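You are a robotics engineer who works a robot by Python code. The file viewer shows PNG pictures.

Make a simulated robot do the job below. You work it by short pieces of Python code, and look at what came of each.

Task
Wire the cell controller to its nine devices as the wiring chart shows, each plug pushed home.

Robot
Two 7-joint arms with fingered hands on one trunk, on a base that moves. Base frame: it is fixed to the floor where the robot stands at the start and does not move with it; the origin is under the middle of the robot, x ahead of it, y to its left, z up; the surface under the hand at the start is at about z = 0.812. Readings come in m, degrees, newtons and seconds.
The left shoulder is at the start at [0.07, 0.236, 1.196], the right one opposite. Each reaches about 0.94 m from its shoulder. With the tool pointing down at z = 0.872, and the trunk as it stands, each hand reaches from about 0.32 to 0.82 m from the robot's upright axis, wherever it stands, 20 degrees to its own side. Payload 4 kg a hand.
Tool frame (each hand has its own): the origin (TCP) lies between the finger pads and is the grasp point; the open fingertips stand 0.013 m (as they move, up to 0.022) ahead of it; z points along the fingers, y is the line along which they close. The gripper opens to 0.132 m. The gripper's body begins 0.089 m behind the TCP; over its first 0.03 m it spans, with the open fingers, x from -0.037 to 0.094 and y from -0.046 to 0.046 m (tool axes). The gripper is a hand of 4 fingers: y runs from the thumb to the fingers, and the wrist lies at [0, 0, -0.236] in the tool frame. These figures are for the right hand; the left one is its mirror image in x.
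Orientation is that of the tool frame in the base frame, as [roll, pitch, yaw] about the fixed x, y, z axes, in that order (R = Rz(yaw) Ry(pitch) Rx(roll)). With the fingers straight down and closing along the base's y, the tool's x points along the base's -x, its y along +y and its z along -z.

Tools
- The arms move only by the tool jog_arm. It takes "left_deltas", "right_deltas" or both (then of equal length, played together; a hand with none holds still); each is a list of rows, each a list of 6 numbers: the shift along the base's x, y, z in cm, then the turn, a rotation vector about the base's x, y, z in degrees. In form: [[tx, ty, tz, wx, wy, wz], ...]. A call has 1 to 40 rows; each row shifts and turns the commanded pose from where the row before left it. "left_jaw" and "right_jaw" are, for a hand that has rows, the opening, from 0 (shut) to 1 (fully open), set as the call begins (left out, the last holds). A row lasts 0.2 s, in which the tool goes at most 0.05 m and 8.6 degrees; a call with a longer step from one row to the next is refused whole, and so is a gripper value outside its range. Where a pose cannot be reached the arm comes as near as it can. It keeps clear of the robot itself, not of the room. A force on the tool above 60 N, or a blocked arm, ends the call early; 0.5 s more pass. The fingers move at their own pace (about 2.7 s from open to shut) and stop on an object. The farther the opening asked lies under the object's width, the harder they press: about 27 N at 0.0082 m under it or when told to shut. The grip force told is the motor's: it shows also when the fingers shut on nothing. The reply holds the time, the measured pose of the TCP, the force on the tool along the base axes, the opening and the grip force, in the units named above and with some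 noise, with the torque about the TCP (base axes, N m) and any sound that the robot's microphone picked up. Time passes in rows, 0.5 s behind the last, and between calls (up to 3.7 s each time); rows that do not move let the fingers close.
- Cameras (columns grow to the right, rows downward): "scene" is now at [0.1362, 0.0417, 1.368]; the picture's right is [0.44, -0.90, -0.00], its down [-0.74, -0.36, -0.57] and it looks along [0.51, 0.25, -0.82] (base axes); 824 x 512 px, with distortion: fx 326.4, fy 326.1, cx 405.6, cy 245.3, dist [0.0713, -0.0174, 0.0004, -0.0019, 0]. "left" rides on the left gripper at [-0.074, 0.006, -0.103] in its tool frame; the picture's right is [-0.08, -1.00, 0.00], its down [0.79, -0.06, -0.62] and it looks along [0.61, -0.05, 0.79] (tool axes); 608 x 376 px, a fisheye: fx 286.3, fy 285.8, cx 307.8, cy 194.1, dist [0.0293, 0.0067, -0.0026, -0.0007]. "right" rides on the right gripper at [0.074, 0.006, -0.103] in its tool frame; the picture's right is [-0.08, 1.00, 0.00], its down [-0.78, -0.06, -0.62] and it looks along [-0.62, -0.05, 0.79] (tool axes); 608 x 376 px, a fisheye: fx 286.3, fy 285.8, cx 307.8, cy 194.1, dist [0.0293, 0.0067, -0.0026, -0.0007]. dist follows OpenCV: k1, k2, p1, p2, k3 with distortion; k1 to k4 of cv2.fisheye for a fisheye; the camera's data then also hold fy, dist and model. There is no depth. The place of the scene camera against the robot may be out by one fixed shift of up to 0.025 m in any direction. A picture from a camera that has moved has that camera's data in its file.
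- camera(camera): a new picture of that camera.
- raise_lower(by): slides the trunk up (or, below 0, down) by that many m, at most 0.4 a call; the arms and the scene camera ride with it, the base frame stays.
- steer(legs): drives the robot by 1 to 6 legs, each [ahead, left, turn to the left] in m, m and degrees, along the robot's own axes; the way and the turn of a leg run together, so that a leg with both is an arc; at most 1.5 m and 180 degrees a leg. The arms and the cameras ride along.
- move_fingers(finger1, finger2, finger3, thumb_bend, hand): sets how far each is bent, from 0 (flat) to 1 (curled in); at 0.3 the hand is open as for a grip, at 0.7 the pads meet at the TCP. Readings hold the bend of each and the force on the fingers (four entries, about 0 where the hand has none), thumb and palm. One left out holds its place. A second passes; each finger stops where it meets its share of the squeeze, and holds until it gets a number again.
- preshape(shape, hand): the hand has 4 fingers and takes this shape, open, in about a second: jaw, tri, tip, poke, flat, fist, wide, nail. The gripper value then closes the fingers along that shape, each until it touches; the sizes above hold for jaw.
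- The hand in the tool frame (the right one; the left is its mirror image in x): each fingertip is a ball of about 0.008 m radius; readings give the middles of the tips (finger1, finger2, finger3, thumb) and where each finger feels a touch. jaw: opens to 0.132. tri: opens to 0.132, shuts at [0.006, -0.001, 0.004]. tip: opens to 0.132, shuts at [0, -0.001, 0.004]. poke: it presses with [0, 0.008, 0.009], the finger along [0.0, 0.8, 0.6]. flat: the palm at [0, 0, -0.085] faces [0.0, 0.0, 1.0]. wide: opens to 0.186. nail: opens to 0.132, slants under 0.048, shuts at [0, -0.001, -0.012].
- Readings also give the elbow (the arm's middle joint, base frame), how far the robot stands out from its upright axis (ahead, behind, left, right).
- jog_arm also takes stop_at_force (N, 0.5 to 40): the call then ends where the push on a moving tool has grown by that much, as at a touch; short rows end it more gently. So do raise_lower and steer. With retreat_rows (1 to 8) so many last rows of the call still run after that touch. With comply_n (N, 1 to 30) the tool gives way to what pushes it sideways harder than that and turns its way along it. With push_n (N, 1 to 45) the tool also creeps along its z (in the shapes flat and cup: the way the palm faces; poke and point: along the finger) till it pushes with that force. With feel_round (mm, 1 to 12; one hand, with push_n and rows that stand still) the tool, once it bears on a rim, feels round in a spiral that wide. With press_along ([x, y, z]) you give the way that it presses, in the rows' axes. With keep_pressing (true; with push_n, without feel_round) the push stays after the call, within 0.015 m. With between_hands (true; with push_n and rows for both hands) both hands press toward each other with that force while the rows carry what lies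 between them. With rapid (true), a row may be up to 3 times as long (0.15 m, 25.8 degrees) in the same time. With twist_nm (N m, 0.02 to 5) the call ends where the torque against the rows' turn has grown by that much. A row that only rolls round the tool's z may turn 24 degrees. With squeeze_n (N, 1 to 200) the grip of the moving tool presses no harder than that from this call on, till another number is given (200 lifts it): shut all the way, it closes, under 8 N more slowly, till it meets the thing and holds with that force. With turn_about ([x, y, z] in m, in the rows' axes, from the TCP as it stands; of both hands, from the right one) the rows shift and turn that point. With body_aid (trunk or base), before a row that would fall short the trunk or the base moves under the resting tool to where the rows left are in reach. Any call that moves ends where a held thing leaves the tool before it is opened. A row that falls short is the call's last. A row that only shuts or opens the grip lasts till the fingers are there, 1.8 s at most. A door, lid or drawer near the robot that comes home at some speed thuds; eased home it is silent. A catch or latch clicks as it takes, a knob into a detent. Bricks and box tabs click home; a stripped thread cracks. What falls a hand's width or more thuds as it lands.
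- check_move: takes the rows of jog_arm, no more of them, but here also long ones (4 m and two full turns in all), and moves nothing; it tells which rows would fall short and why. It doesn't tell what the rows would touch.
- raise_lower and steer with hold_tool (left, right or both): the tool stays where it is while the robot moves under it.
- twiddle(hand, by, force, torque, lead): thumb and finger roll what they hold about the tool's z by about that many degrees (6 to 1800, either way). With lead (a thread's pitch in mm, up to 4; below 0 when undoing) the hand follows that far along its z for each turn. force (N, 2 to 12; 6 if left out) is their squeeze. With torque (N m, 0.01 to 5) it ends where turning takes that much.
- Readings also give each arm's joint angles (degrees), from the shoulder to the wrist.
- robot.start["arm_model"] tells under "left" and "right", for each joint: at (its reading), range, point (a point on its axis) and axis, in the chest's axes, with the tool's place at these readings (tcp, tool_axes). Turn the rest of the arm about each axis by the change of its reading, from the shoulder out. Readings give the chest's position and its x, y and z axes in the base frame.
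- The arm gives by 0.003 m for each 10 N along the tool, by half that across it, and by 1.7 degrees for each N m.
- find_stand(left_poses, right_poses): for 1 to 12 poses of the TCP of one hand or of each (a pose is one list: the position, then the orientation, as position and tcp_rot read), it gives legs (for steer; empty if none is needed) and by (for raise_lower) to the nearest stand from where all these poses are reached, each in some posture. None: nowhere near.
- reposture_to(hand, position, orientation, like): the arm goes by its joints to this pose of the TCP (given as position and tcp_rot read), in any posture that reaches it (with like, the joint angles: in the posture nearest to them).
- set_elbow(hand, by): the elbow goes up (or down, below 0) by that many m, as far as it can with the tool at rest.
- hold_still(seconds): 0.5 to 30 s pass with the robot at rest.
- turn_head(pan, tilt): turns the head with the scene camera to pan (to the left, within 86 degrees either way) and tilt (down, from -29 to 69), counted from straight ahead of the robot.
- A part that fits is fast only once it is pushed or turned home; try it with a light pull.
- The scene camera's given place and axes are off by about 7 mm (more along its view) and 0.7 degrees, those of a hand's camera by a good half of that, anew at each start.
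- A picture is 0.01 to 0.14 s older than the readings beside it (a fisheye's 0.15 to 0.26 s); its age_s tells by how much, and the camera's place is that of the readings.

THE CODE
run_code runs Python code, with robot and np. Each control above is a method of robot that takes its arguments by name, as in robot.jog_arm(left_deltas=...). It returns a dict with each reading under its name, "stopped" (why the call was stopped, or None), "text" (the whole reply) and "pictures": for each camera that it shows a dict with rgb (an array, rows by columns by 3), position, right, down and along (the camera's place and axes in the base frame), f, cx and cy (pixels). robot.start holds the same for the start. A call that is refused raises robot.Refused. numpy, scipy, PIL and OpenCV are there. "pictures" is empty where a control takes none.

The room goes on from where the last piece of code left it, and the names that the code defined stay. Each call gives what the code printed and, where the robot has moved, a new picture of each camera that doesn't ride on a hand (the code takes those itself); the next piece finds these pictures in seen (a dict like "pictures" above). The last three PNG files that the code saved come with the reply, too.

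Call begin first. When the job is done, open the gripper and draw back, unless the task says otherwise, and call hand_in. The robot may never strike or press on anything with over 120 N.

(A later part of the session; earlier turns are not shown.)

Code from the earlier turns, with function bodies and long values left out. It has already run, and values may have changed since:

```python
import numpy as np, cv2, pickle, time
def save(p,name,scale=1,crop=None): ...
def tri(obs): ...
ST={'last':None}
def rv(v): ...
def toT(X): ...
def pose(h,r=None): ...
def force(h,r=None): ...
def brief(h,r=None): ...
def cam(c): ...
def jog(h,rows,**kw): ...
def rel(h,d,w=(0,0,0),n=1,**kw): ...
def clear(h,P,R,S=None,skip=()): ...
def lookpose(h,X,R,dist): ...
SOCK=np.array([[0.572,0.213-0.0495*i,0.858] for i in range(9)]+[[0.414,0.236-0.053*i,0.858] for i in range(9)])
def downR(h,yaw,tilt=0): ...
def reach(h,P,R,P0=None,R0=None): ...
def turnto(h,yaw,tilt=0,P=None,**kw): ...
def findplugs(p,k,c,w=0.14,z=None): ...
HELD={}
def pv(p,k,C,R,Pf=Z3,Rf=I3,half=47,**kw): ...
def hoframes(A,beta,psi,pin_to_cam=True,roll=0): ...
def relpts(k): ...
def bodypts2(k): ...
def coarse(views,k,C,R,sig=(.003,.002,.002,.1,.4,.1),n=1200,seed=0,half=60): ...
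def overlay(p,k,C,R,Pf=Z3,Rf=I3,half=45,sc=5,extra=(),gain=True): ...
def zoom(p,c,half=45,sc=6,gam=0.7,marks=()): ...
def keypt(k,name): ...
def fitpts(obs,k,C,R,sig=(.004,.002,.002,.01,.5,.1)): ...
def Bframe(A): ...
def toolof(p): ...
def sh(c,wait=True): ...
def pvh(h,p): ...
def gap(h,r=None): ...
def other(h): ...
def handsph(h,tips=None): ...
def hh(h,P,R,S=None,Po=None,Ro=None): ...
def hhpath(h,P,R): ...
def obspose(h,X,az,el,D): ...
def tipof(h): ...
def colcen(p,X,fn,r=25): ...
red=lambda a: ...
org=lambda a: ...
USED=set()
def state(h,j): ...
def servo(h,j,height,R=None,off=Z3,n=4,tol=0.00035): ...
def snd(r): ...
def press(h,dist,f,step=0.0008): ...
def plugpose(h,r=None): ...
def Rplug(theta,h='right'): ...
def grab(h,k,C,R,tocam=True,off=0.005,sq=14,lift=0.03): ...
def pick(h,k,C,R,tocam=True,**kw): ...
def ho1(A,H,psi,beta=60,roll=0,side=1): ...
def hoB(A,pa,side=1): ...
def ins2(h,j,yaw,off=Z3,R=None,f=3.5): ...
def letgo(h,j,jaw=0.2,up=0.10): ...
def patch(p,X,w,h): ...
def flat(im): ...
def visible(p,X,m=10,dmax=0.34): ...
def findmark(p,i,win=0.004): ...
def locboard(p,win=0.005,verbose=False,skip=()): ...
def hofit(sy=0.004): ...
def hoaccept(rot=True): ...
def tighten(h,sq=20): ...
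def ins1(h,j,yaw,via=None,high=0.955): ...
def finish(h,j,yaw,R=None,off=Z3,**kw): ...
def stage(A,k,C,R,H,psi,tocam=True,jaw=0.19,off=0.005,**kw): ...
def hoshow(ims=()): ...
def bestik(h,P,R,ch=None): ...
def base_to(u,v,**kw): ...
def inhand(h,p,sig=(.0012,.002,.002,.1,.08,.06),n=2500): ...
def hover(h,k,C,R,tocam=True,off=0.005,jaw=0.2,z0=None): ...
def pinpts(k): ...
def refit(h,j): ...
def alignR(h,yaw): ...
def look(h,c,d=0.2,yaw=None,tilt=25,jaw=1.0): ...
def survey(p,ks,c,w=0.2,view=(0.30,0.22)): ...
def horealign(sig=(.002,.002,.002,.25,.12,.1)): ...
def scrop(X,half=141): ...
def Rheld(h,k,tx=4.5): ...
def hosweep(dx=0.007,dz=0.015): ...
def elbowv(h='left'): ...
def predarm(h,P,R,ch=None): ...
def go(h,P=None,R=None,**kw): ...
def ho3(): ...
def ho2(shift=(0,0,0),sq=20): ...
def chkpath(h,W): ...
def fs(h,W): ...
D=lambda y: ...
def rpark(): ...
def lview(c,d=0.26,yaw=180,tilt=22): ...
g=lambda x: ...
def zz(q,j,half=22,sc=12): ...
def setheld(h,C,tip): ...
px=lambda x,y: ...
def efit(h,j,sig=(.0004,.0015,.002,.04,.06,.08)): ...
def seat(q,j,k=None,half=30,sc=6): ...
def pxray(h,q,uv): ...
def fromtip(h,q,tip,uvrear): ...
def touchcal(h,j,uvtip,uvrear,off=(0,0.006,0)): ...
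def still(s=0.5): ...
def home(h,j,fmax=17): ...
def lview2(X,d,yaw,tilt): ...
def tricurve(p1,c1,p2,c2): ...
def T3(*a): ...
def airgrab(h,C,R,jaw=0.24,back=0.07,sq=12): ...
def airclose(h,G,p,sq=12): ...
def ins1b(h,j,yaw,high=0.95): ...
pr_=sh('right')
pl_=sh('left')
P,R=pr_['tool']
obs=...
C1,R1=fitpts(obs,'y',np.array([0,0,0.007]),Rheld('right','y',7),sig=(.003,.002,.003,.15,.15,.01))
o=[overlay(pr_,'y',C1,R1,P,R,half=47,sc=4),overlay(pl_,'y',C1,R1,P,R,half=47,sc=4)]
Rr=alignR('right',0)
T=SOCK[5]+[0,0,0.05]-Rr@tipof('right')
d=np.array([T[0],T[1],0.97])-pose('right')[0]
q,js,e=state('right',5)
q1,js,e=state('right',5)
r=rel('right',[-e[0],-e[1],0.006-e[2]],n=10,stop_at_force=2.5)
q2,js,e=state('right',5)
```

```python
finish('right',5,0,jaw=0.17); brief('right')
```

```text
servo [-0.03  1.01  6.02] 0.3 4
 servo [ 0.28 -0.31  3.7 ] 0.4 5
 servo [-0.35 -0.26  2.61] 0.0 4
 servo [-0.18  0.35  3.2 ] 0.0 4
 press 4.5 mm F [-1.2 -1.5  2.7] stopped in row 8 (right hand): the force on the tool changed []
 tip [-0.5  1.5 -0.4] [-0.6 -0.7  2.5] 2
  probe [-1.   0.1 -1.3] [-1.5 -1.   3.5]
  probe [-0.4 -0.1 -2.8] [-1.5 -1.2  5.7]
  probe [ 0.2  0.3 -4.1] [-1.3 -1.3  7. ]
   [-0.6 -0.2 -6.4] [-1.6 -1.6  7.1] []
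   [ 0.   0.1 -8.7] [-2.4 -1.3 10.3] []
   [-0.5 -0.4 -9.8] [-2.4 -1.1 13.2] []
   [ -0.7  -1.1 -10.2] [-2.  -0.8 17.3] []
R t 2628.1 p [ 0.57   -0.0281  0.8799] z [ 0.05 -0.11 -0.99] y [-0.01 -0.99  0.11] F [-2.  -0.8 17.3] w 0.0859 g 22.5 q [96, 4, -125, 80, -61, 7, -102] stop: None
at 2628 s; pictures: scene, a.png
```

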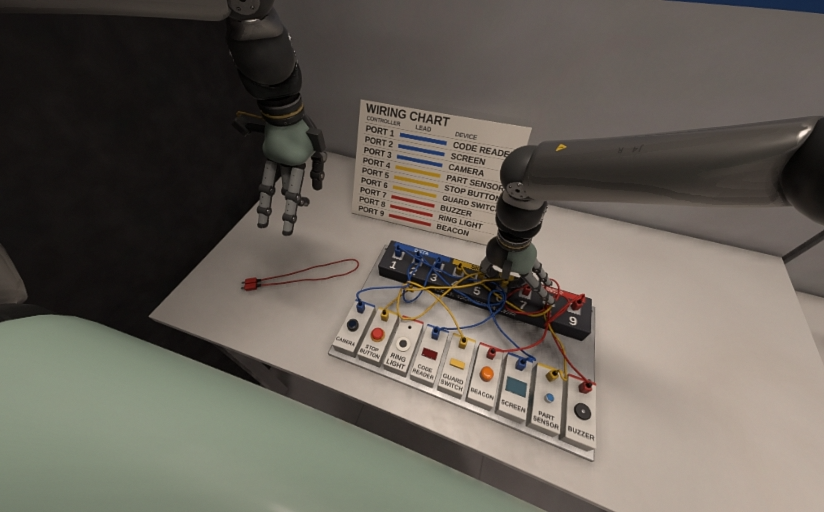

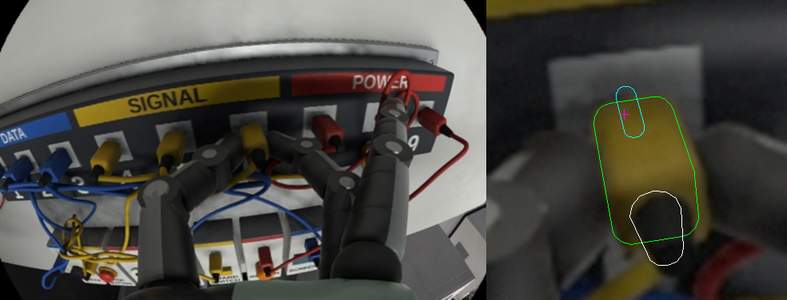

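```python
r=still(0.5); print(r['right_finger forces'],r.get('right_touch'),r['right_fingertips'],force('right'),[ (k,r[k]) for k in r if 'torque' in k and 'right' in k])
R=downR('left',60,-25); P=lookpose('left',SOCK[5]+[0,0,0.02],R,0.30); print(P,hhpath('left',P,R),clear('left',P,R))
R=downR('left',150,-20); P=lookpose('left',SOCK[5]+[0,0,0.02],R,0.27); print(P,hhpath('left',P,R),clear('left',P,R),reach('left',P,R))
```

```text
[0.0, 21.5, 0.0, 0.1, 23.9, 0.0] [None, [-0.0002, 0.0097, 0.0045], None, [0.0008, -0.0058, 0.0028]] [[0.0221, 0.0861, 0.0006], [0.0, 0.0132, 0.0051], [-0.0231, 0.0961, -0.0058], [-0.0003, -0.0123, 0.0023]] [-1.7057 -0.4728 16.64  ] [('right_ft_torque', [0.27, 0.06, 0.09])]
[0.6428 0.1101 0.9526] 0.09503079388806791 (0.0423, 'chart4', [-0.08, 0.006, -0.108])
[0.4612 0.0263 0.95  ] 0.06194835792047494 (0.0604, 'dplugs', [-0.0, 0.021, 0.005]) (True, '')
at 2629 s; pictures: scene
```

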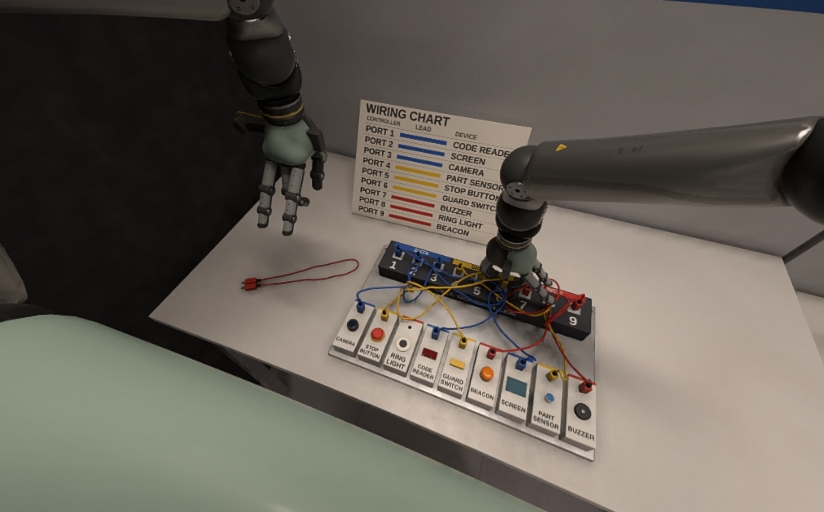

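```python
q,e,heard=home('right',5,fmax=22); print(heard,force('right'),toT(ST['last']['right_ft_torque']))
if heard: ims=letgo('right',5,jaw=0.16); save(np.hstack(ims),'a.png',0.8)
else: save(pv(q,*HELD['right'],*q['tool'],extra=[SOCK[5]]),'a.png')
```

```text
[ -1.2   0.2 -15.2] [-1.5 -2.  16. ] ['heard: snap']
['heard: snap'] [-1.4523 -2.0267 15.97  ] [ 0.3585 -0.0458  0.08  ]
released [] None
at 2639 s; pictures: scene, a.png
```

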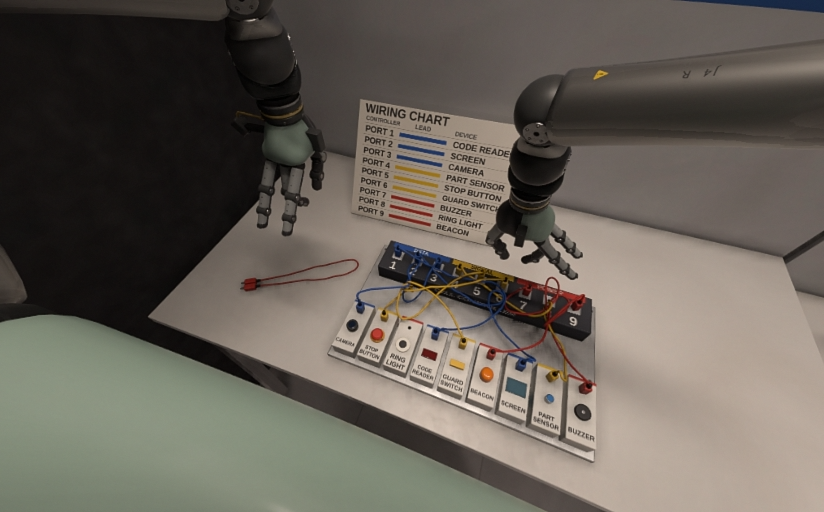

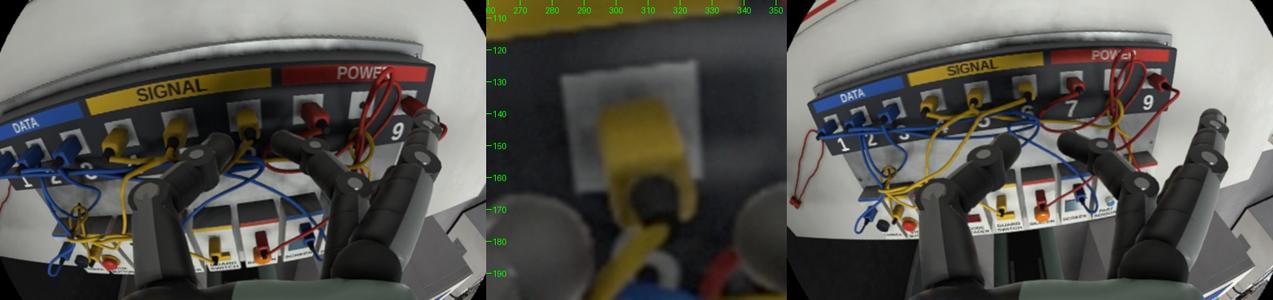

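```python
go('right',[0.55,-0.10,1.03],jaw=1.0); V8=[]
for yaw,tilt,d in ((0,5,0.23),(-90,-10,0.22),(-170,0,0.22)):
    R=downR('right',yaw,tilt); P=lookpose('right',SOCK[7]+[0,0,0.02],R,d); turnto('right',yaw,tilt,P); V8.append(locboard(sh('right'))[0])
save(np.hstack([zoom(c,SOCK[7]+[0,0,0.02],85,3,marks=[SOCK[7]]) for c in V8]),'a.png')
```

```text
at 2651 s; pictures: scene, a.png
```

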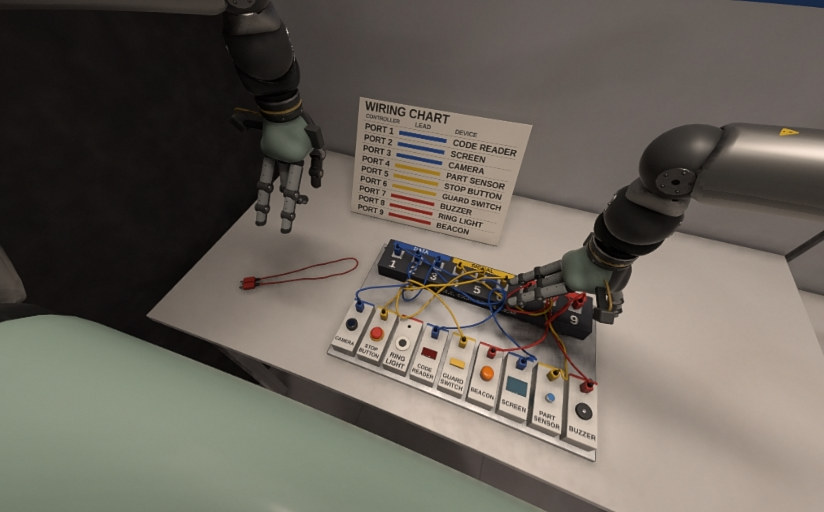

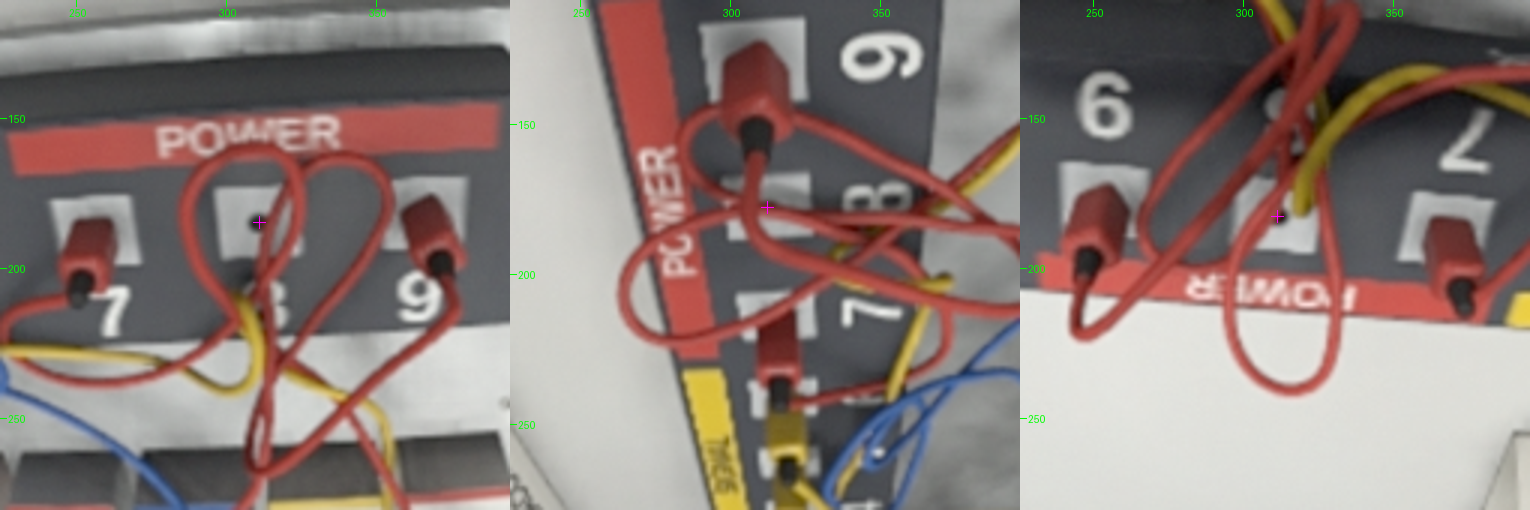

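```python
a,b,c=V8
print('lead 7'); T7=tricurve(a,[[287,185],[290,170],[298,162.5],[308,160.5],[319,164],[324,178],[321,195]],c,[[326,175],[329,200],[330,222],[326,236],[315,241],[303,236],[296,220],[297,200],[305,180],[314,168]])
print('lead 9'); T9=tricurve(a,[[313,200],[317,182],[325,168],[338,164],[350,169],[353,182],[345,200]],c,[[312,160],[309,180],[300,194],[285,199],[272,196],[267,183],[273,167],[290,147]])
```

```text
lead 7
[287, 185] [ 0.5898 -0.1121  0.8872] [array([ 0.2, -0. ]), array([0.2, 0. ])]
[290, 170] [ 0.5874 -0.1121  0.8576] [array([-0.,  0.]), array([-0., -0.])]
[298, 162.5] [ 0.6105 -0.1227  0.8905] [array([ 0., -0.]), array([0., 0.])]
[308, 160.5] [ 0.5797 -0.1271  0.8249] [array([-0.,  0.]), array([-0., -0.])]
[319, 164] [ 0.5883 -0.1379  0.8509] [array([ 0., -0.]), array([0., 0.])]
[324, 178] [ 0.5842 -0.1411  0.8697] [array([-0.5,  0. ]), array([-0.5, -0. ])]
[321, 195] [ 0.5862 -0.1382  0.8989] [array([-0.,  0.]), array([-0., -0.])]
lead 9
[313, 200] [ 0.5519 -0.1306  0.854 ] [array([ 0.5, -0. ]), array([0.5, 0. ])]
[317, 182] [ 0.5756 -0.1352  0.861 ] [array([-0.,  0.]), array([-0., -0.])]
[325, 168] [ 0.5878 -0.1429  0.8584] [array([-0.,  0.]), array([-0., -0.])]
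[338, 164] [ 0.5705 -0.1573  0.8181] [array([ 0.1, -0. ]), array([0.1, 0. ])]
[350, 169] [ 0.5771 -0.1667  0.8427] [array([-0.,  0.]), array([-0., -0.])]
[353, 182] [ 0.5734 -0.1673  0.8607] [array([ 0., -0.]), array([ 0., -0.])]
[345, 200] [ 0.5704 -0.1578  0.8842] [array([ 0., -0.]), array([0., 0.])]
at 2651 s; pictures: none, as the robot has not moved
```

```python
import inspect,os,glob
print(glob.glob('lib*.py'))
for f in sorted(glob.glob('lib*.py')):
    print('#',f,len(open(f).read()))
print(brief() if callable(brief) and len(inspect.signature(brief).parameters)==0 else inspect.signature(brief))
```

```text
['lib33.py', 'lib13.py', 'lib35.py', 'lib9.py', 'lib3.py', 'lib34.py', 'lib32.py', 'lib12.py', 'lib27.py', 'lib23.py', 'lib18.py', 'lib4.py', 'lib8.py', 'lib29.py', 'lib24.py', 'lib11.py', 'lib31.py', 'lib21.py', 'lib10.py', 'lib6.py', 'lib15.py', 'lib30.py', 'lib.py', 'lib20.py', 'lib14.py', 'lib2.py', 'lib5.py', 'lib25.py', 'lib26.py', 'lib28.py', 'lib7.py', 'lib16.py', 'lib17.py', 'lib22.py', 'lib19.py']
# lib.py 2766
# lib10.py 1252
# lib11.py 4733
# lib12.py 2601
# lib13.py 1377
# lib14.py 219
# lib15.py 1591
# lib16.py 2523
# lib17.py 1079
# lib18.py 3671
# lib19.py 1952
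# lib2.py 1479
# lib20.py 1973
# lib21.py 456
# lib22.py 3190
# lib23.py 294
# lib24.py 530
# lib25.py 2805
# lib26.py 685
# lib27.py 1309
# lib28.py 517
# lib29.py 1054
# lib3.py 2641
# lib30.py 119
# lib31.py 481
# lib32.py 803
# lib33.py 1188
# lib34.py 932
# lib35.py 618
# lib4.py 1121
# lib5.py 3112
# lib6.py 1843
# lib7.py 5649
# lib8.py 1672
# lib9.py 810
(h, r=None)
at 2651 s; pictures: none, as the robot has not moved
```

```python
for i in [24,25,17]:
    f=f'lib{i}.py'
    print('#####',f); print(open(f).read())
print(type(V8),len(V8))
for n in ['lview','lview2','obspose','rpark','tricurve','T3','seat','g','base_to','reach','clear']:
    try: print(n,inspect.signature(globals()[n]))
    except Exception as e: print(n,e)
save(np.vstack([np.hstack([v['rgb'] for v in V8[:2]])]+([np.hstack([V8[2]['rgb'],V8[-1]['rgb']])] if len(V8)>2 else [])),'a.png',1.0)
```

```text
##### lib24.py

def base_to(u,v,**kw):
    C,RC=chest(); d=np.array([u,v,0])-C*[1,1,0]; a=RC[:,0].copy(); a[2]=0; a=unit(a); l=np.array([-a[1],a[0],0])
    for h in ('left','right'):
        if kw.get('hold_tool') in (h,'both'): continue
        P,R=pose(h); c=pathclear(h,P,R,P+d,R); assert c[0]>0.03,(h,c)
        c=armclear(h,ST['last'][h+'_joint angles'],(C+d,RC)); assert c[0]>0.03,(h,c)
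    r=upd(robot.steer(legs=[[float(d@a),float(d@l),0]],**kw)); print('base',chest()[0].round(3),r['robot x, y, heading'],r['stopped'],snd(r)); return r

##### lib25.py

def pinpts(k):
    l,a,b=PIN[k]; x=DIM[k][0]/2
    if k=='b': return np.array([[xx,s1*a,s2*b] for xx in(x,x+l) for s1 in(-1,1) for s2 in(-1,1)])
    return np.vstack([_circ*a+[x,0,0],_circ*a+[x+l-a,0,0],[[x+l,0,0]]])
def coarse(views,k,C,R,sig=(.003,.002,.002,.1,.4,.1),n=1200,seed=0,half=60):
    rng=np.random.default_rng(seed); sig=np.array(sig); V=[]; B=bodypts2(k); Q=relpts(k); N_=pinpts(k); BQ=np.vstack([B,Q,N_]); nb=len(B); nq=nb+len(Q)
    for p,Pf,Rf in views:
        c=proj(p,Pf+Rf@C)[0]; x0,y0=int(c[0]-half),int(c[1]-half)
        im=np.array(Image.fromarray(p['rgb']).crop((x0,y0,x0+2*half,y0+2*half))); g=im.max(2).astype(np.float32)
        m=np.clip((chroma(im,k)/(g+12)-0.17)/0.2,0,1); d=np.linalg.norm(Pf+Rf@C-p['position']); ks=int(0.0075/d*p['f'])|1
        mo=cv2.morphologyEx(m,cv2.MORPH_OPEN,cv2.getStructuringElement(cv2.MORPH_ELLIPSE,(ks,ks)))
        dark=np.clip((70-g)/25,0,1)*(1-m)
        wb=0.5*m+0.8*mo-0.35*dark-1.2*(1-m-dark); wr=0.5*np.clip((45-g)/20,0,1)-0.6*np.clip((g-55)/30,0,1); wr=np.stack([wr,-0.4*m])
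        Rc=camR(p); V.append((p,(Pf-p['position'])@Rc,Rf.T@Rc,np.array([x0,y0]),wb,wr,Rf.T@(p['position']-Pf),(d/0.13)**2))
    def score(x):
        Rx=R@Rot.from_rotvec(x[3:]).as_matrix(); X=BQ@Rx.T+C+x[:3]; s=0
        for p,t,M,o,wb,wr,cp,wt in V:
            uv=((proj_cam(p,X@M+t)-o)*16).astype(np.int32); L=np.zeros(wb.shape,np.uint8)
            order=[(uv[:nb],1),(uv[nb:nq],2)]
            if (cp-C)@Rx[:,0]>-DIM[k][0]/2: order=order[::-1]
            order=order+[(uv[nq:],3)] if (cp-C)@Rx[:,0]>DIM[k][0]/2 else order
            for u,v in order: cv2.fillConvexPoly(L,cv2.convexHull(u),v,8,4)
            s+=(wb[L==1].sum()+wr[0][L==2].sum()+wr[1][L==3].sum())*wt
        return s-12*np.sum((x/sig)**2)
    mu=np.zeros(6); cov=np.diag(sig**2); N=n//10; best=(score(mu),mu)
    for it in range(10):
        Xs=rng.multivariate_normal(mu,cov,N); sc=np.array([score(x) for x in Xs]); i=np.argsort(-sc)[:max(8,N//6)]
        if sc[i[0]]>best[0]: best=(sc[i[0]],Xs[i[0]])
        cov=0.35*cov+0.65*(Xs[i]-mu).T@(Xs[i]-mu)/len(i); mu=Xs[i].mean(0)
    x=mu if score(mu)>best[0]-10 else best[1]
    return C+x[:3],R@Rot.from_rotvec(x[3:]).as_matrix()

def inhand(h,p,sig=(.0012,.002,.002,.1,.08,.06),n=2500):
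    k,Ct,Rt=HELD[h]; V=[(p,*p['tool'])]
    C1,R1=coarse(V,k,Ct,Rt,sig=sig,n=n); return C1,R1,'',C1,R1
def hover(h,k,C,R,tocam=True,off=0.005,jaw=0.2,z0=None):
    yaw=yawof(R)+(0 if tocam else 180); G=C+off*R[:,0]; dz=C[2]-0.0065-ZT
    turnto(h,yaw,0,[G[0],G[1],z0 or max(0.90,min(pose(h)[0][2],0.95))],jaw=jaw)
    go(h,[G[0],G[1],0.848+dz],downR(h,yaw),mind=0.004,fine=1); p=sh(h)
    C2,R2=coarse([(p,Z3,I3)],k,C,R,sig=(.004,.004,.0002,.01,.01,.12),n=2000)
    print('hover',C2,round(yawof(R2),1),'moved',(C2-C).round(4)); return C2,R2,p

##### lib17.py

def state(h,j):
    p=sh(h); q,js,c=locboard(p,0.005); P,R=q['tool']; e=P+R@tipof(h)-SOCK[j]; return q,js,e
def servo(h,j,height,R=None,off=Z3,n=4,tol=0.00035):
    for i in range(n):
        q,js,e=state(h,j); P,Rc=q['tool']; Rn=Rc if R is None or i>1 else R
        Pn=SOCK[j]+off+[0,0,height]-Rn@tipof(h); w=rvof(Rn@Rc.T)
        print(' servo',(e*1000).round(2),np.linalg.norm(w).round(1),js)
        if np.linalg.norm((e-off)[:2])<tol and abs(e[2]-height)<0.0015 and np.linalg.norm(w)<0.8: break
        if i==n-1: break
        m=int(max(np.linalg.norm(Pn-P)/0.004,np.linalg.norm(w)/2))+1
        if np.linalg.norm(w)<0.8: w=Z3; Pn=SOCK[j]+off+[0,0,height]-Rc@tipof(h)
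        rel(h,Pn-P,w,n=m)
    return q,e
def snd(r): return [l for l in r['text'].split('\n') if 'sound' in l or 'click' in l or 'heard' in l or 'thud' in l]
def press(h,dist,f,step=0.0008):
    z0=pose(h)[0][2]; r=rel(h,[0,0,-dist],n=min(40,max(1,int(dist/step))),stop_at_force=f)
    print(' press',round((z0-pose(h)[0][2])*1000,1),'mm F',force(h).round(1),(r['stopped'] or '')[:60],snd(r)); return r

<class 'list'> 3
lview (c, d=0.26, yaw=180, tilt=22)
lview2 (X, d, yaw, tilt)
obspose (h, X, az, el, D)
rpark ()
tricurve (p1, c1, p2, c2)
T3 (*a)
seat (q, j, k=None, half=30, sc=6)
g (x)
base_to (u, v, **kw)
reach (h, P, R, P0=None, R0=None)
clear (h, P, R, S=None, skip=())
at 2651 s; pictures: a.png
```

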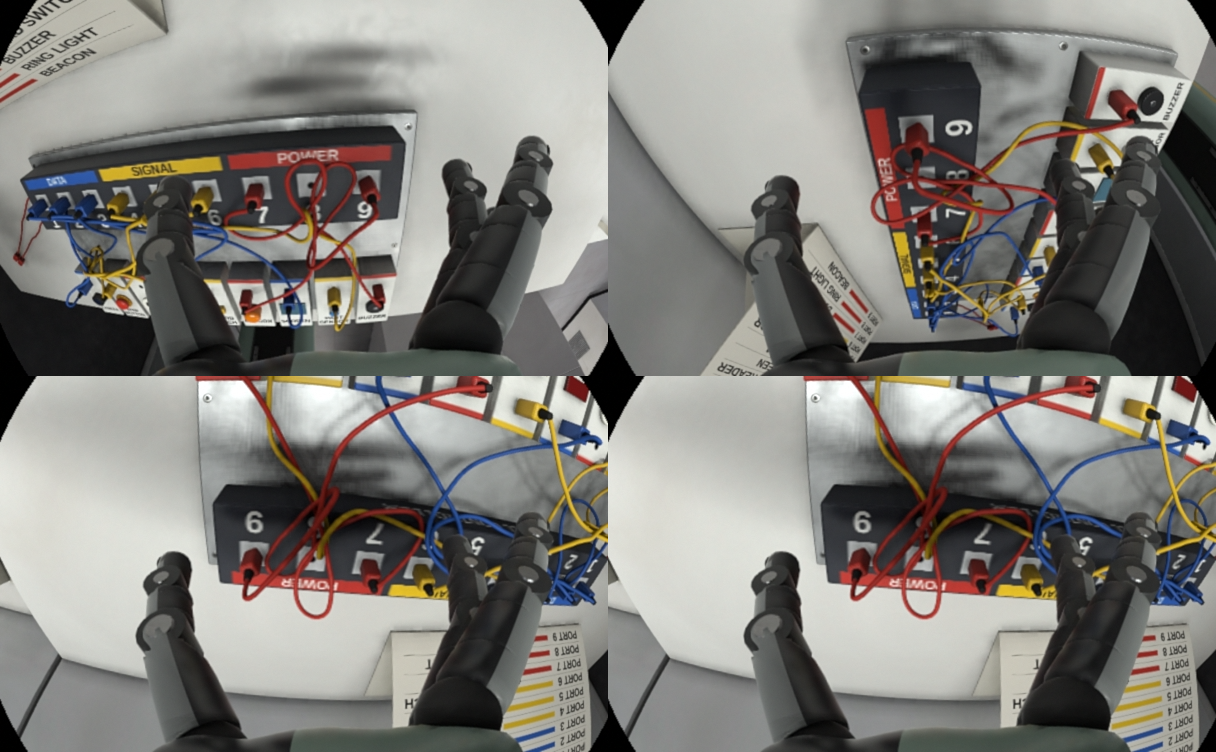

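```python
X=np.array([0.565,-0.135,0.87])
save(np.hstack([zoom(v,X,80,4,marks=[SOCK[7]]) for v in V8]),'a.png',0.85)
brief('right');brief('left'); print(USED, HELD)
```

```text
R t 2651.4 p [ 0.511  -0.1342  0.9489] z [-0.01  0.   -1.  ] y [-0.18  0.98  0.  ] F [0.  0.2 0.4] w 0.1312 g 0.0 q [100, 33, -113, 107, -71, 3, 63] stop: None
L t 2651.4 p [0.5    0.361  1.0799] z [ 0.   -0.01 -1.  ] y [-1.  0. -0.] F [-0.2 -0.1 -0.1] w 0.0272 g 0.0 q [127, 56, -125, 111, -79, 17, -40] stop: None
{0, 1, 2, 3, 4, 5, 6, 8, 9, 10, 12, 13, 14, 15, 16, 17} {}
at 2651 s; pictures: a.png
```

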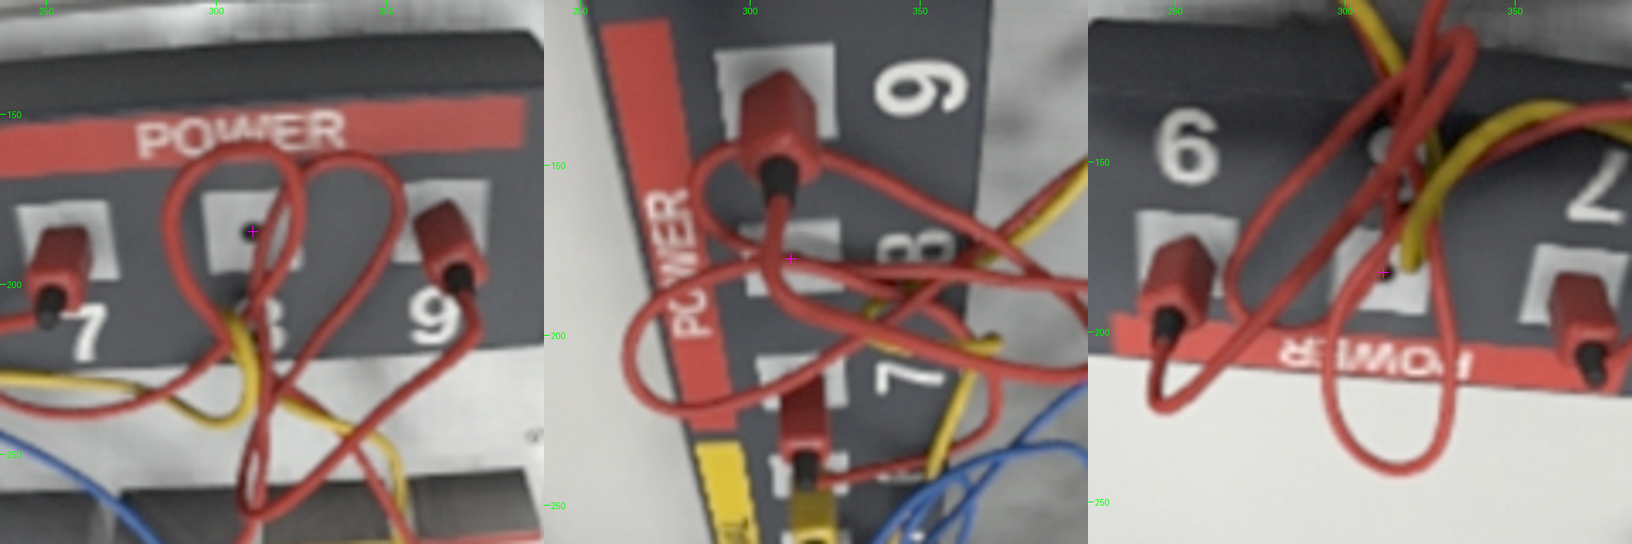

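```python
X7=np.array([0.612,-0.127,0.890])
R=downR('right',112)
turnto('right',112,0,[X7[0],X7[1],0.96],jaw=0.12)
brief('right')
pA=sh('right'); qA=locboard(pA)[0]
go('right',[X7[0],X7[1],0.925],R,step=0.012)
pB=sh('right'); qB=locboard(pB)[0]
print(ST['last']['right_fingertips'])
save(np.hstack([qB['rgb'],zoom(qB,X7,47,4,marks=[X7,SOCK[7]]),zoom(qA,X7,47,4,marks=[X7,SOCK[7]])]),'a.png',1.0)
```

```text
R t 2654.8 p [ 0.6113 -0.127   0.961 ] z [-0.   -0.01 -1.  ] y [ 0.93  0.37 -0.01] F [0.5 0.  1. ] w 0.0151 g 0.1 q [101, 22, -116, 82, -70, 13, 128] stop: None
[[0.0234, 0.1037, -0.0125], [0.0002, 0.0165, 0.0051], [-0.0229, 0.1023, -0.0116], [-0.0004, -0.0172, 0.0044]]
at 2657 s; pictures: scene, a.png
```

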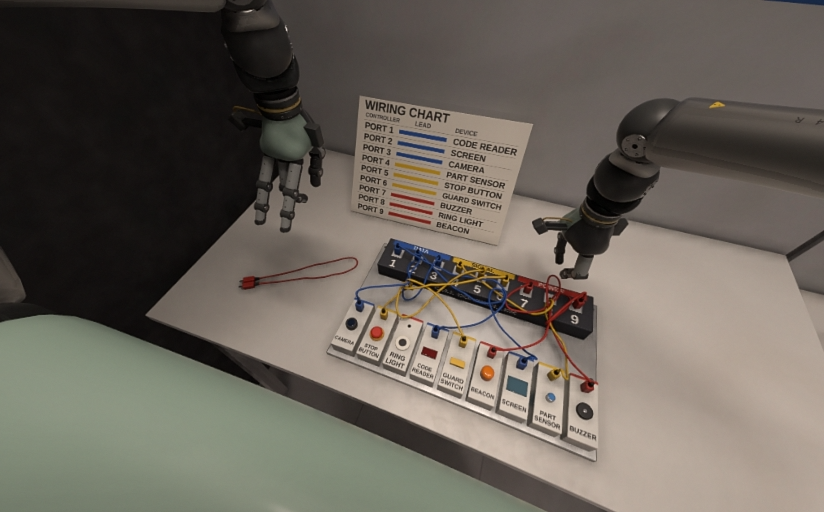

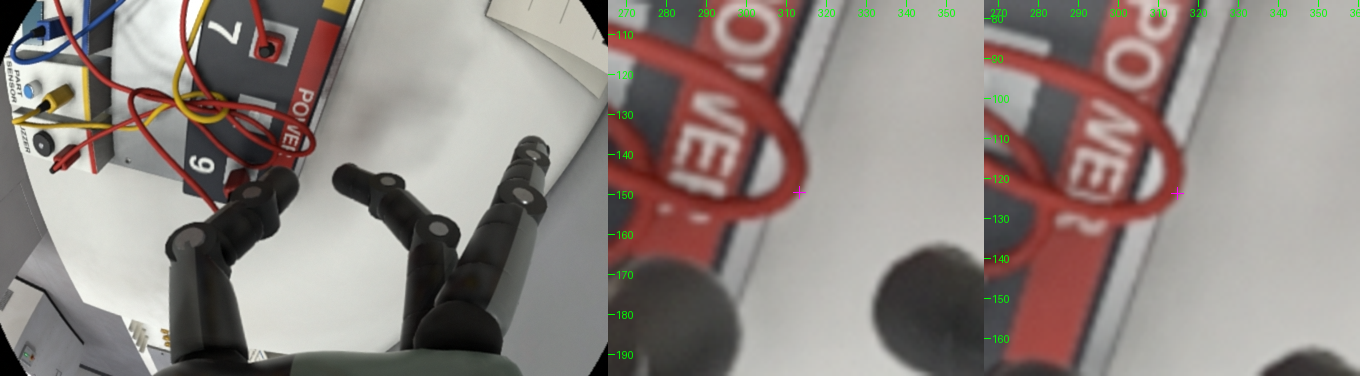

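```python
X7,res=tri([(qB,(313,143)),(qA,(314,118)),(V8[2],(315.5,240))]); print(X7,res)
X7=np.array([0.6115,-0.1235,0.890])
def pinch(h,X,R,sq=14,n=8):
    G=np.array(X)-R@[0,-0.001,0.004]; P=pose(h)[0]
    r=rel(h,(G-P)*[1,1,0],n=2); r=rel(h,(G-P)*[0,0,1],n=n,stop_at_force=2.5); print('down',r['stopped'],pose(h)[0].round(4),force(h).round(1))
    p0=sh(h); r=jog(h,[[0]*6]*8,jaw=0.0,squeeze_n=sq); p1=sh(h); print('gap',round(gap(h),4),force(h).round(1)); return p0,p1
p0,p1=pinch('right',X7,R)
r=rel('right',[-0.005,0,0.03],n=6,stop_at_force=2.5); p2=sh('right'); print(r['stopped'],force('right').round(1),gap('right'))
save(np.hstack([zoom(p0,(308,185),94,2),zoom(p1,(308,185),94,2),p2['rgb']]),'a.png',1.0)
```

```text
[ 0.61   -0.1226  0.8904] [array([-0.5, -0.6]), array([ 0.2, -0.4]), array([-0.6,  0.4])]
down None [ 0.6128 -0.1241  0.8944] [-0.2 -1.1 -0.3]
gap 0.0179 [0.3 0.3 0.1]
None [-0.4 -0.  -0.4] 0.017863090438107288
at 2665 s; pictures: scene, a.png
```

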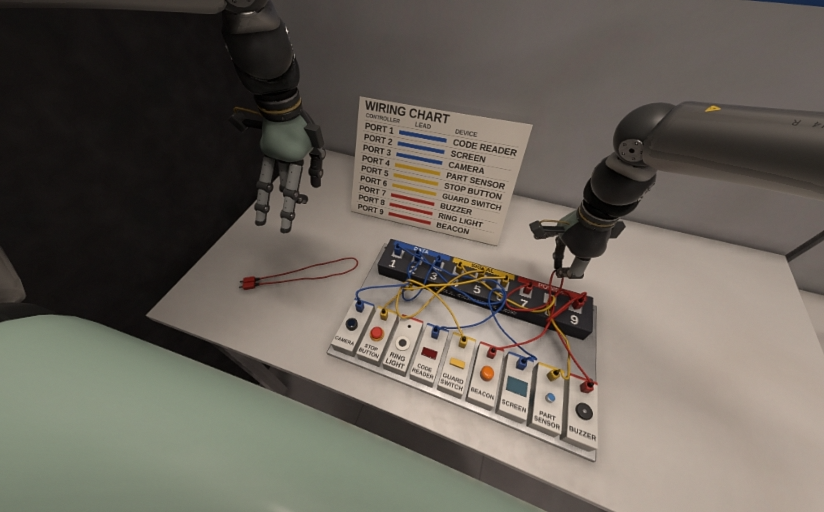

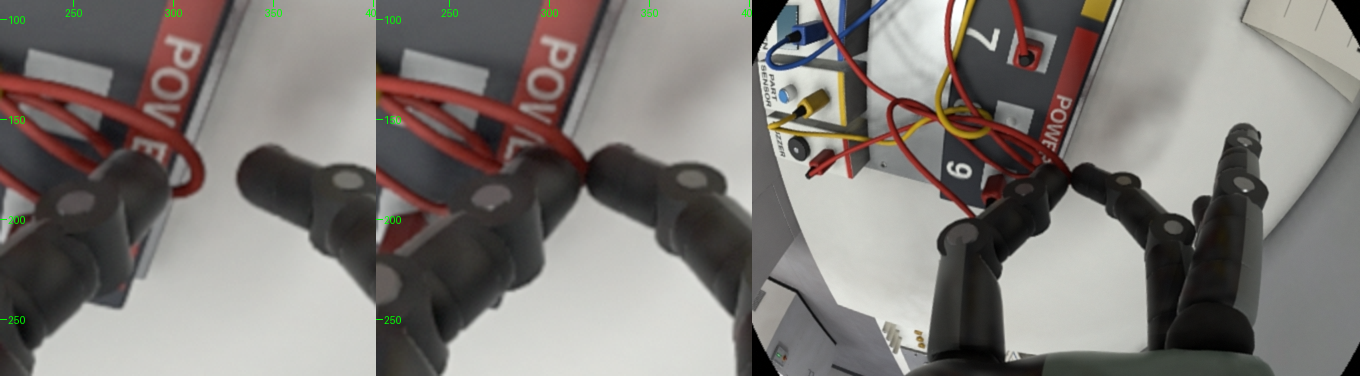

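```python
def carry(h,T,w=(0,0,0),f=2.5):
    d=np.array(T,float)-pose(h)[0]; n=int(max(np.linalg.norm(d)/0.005,np.linalg.norm(w)/4))+1
    r=rel(h,d,w,n=min(n,40),stop_at_force=f); print('at',pose(h)[0].round(3),'F',force(h).round(1),(r['stopped'] or '')[:50],snd(r),'gap',round(gap(h),4)); return r
r=carry('right',[0.565,-0.075,0.955],[0,0,40]); p1=sh('right')
if not r['stopped']: r=carry('right',[0.50,-0.04,0.945],[0,0,45])
p2=sh('right'); s=cam('scene')
save(np.hstack([p1['rgb'],p2['rgb'],zoom(s,(520,320),94,2)]),'a.png',0.9)
```

```text
at [ 0.565 -0.076  0.954] F [ 0.  -0.2  0.1]  [] gap 0.0179
at [ 0.499 -0.038  0.945] F [ 0.1 -0.3 -0.6]  [] gap 0.0179
at 2674 s; pictures: scene, a.png
```

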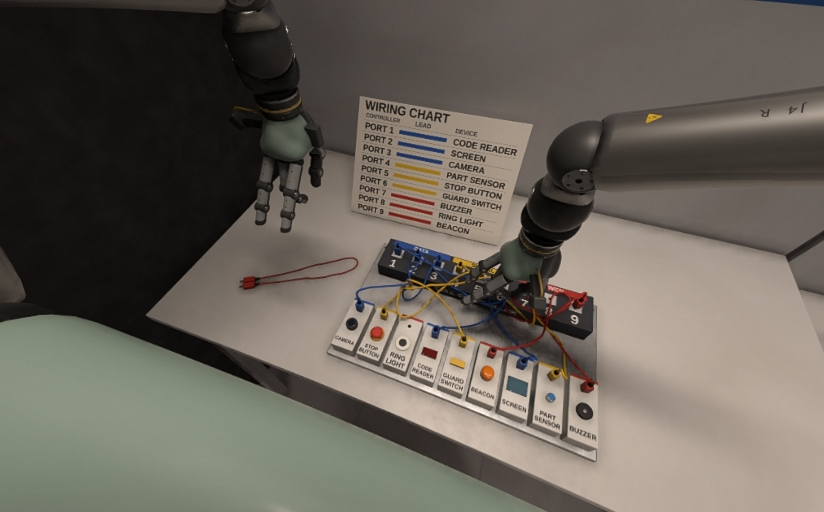

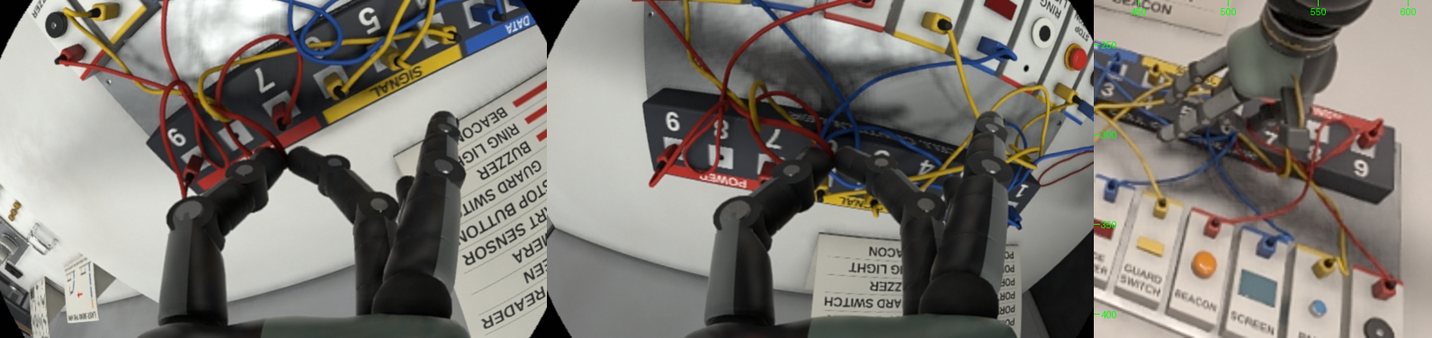

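```python
r=carry('right',[0.485,-0.025,0.93],[0,0,-15])
r=carry('right',[0.485,-0.025,0.875]); p1=sh('right')
jog('right',[[0]*6]*6,jaw=0.16); p2=sh('right')
r=carry('right',[0.485,-0.025,0.96],f=2); p3=sh('right')
save(np.hstack([p1['rgb'][:,60:548],p2['rgb'][:,60:548],p3['rgb']]),'a.png',0.95)
```

```text
at [ 0.486 -0.026  0.929] F [ 1.2 -0.4  0. ]  [] gap 0.0179
at [ 0.485 -0.025  0.875] F [0.1 0.9 0.4]  [] gap 0.0179
at [ 0.486 -0.026  0.961] F [ 0.9 -0.   0.2]  [] gap 0.0392
at 2685 s; pictures: scene, a.png
```

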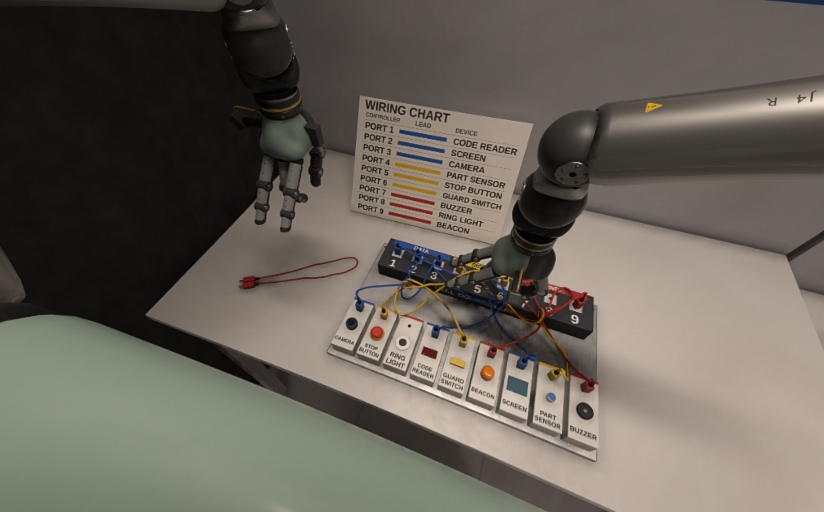

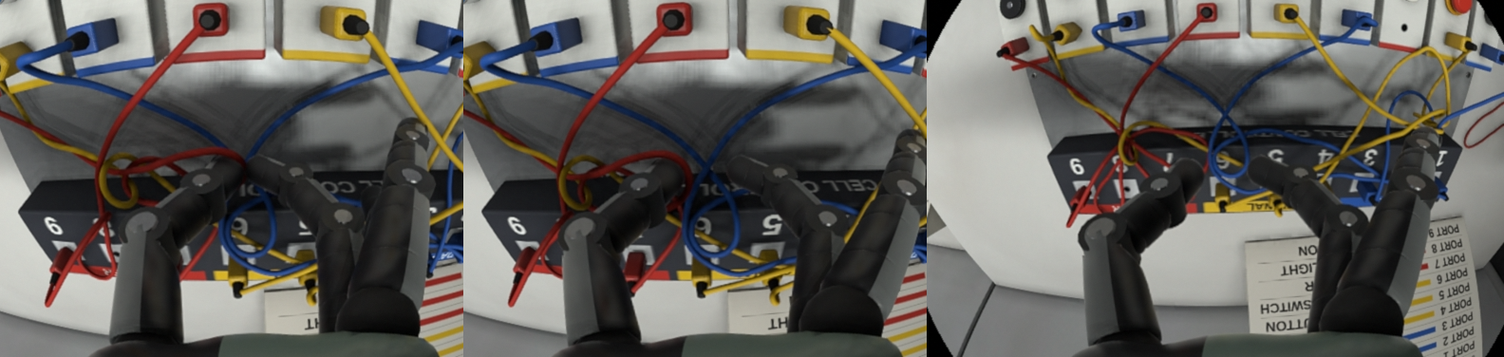

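```python
jog('right',[[0]*6]*2,jaw=0.6)
V8=[]
for yaw,P in ((185,[0.535,-0.135,0.965]),(115,[0.575,-0.15,0.965])):
    turnto('right',yaw,0,P); V8.append(locboard(sh('right'))[0])
X=np.array([0.555,-0.135,0.87])
save(np.hstack([zoom(v,X,80,4,marks=[SOCK[7]]) for v in V8]),'a.png',1.0)
```

```text
at 2692 s; pictures: scene, a.png
```

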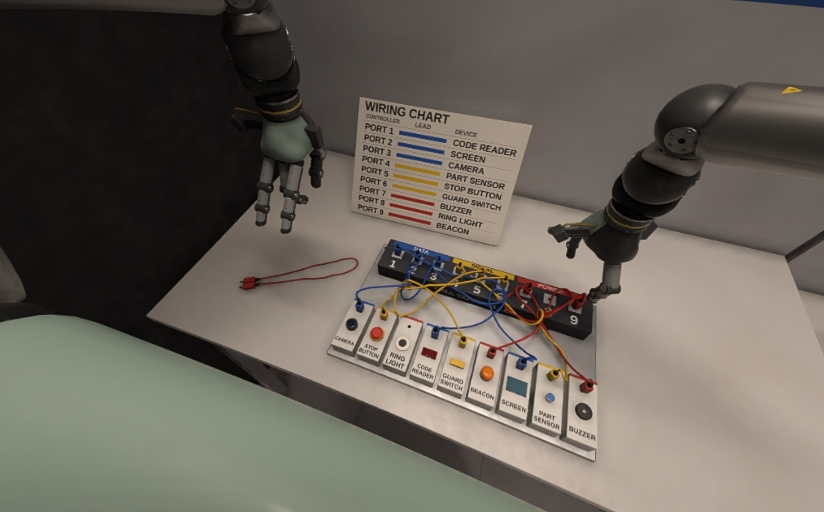

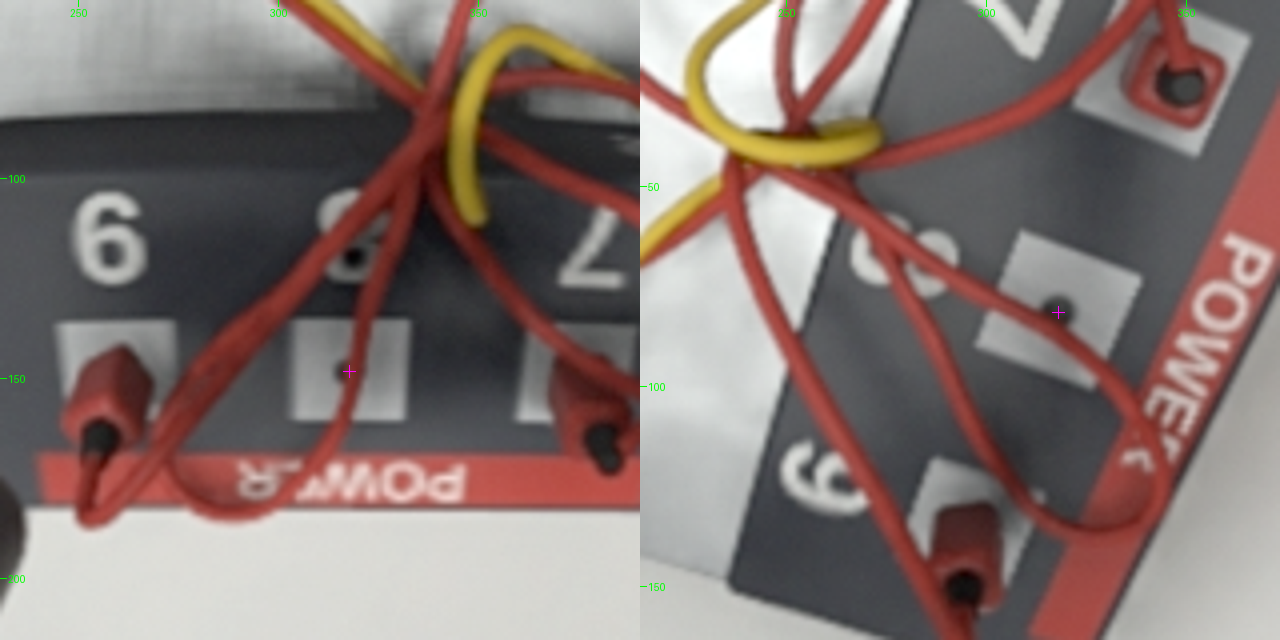

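```python
A,B=V8
cA=np.array([(334,100),(325,125),(319,148),(314,168),(303,179),(288,184),(277,180),(271,170),(276,150),(295,135)],float)
cB=np.array([(275,62),(300,77),(320,88),(337,104),(343,118),(341,131),(329,136),(314,132),(300,118),(288,92)],float)
for a,b in zip(cA,cB): print(tri([(A,a),(B,b)]))
X9=np.array([0.600,-0.155,0.866])
R=downR('right',112)
turnto('right',112,0,[X9[0],X9[1],0.95],jaw=0.10)
go('right',[X9[0],X9[1],0.915],R,step=0.012)
qB=locboard(sh('right'))[0]
save(np.hstack([qB['rgb'],zoom(qB,X9,47,4,marks=[X9,SOCK[7]])]),'a.png',1.2)
```

```text
(array([ 0.5321, -0.1219,  0.8574]), [array([-5.5,  4.7]), array([-2.9, -7.1])])
(array([ 0.5545, -0.1276,  0.8559]), [array([-4.5,  3.9]), array([-2.2, -6.1])])
(array([ 0.5729, -0.1309,  0.86  ]), [array([-2.7,  2.3]), array([-1.1, -3.8])])
(array([ 0.588 , -0.1353,  0.869 ]), [array([-2.8,  2.6]), array([-1.2, -4.2])])
(array([ 0.5969, -0.144 ,  0.8717]), [array([-1.9,  1.8]), array([-0.8, -2.9])])
(array([ 0.6011, -0.1562,  0.8715]), [array([-0.6,  0.6]), array([-0.2, -0.9])])
(array([ 0.5946, -0.1644,  0.873 ]), [array([ 0.6, -0.5]), array([0.2, 0.8])])
(array([ 0.5835, -0.1675,  0.8721]), [array([ 2.2, -1.9]), array([0.6, 3.1])])
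(array([ 0.57  , -0.1638,  0.862 ]), [array([ 1.8, -1.4]), array([0.5, 2.4])])
(array([ 0.5542, -0.1464,  0.8645]), [array([ 2.9, -2.1]), array([0.7, 3.7])])
Traceback (most recent call last):
  File "code262", line 8, in <module>
    go('right',[X9[0],X9[1],0.915],R,step=0.012)
    ~~^^^^^^^^^^^^^^^^^^^^^^^^^^^^^^^^^^^^^^^^^^
RuntimeError: too close (0.0061, 'cplugs', [0.0, -0.037, 0.004])
at 2693 s; pictures: scene
```

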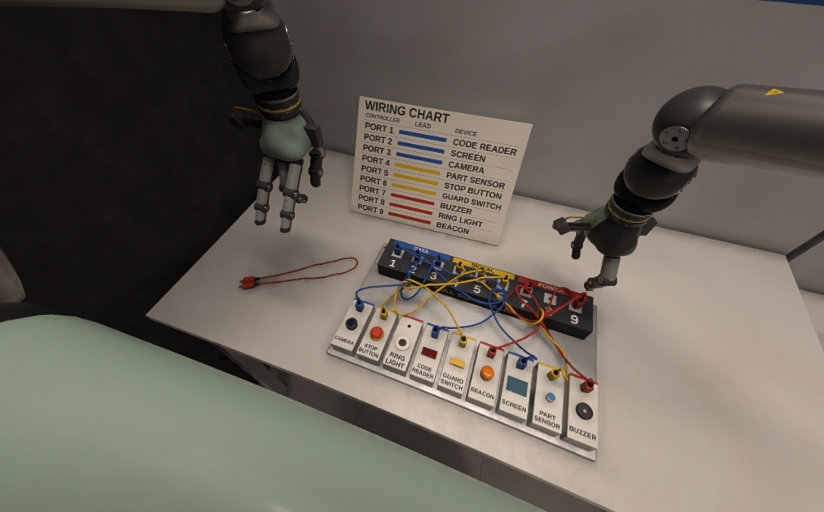

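```python
X9=np.array([0.6005,-0.152,0.8715])
turnto('right',90,0,[X9[0],X9[1],0.95],jaw=0.10); jog('right',[[0]*6]*3,jaw=0.10)
R=rv([0,14,0])@downR('right',90); print(R[:,2],R[:,1])
go('right',X9+[0,0,0.045],R,step=0.012,mind=0.0); brief('right')
qB=locboard(sh('right'))[0]
save(np.hstack([qB['rgb'],zoom(qB,X9,47,4,marks=[X9,SOCK[7]])]),'a.png',1.2)
```

```text
[-0.2419  0.     -0.9703] [ 0.9703 -0.     -0.2419]
R t 2697.0 p [ 0.601  -0.1514  0.9162] z [-0.24  0.   -0.97] y [ 0.97 -0.   -0.24] F [-0.2 -0.3 -0.1] w 0.0134 g 0.1 q [95, 15, -123, 63, -73, 29, 137] stop: None
at 2697 s; pictures: scene, a.png
```

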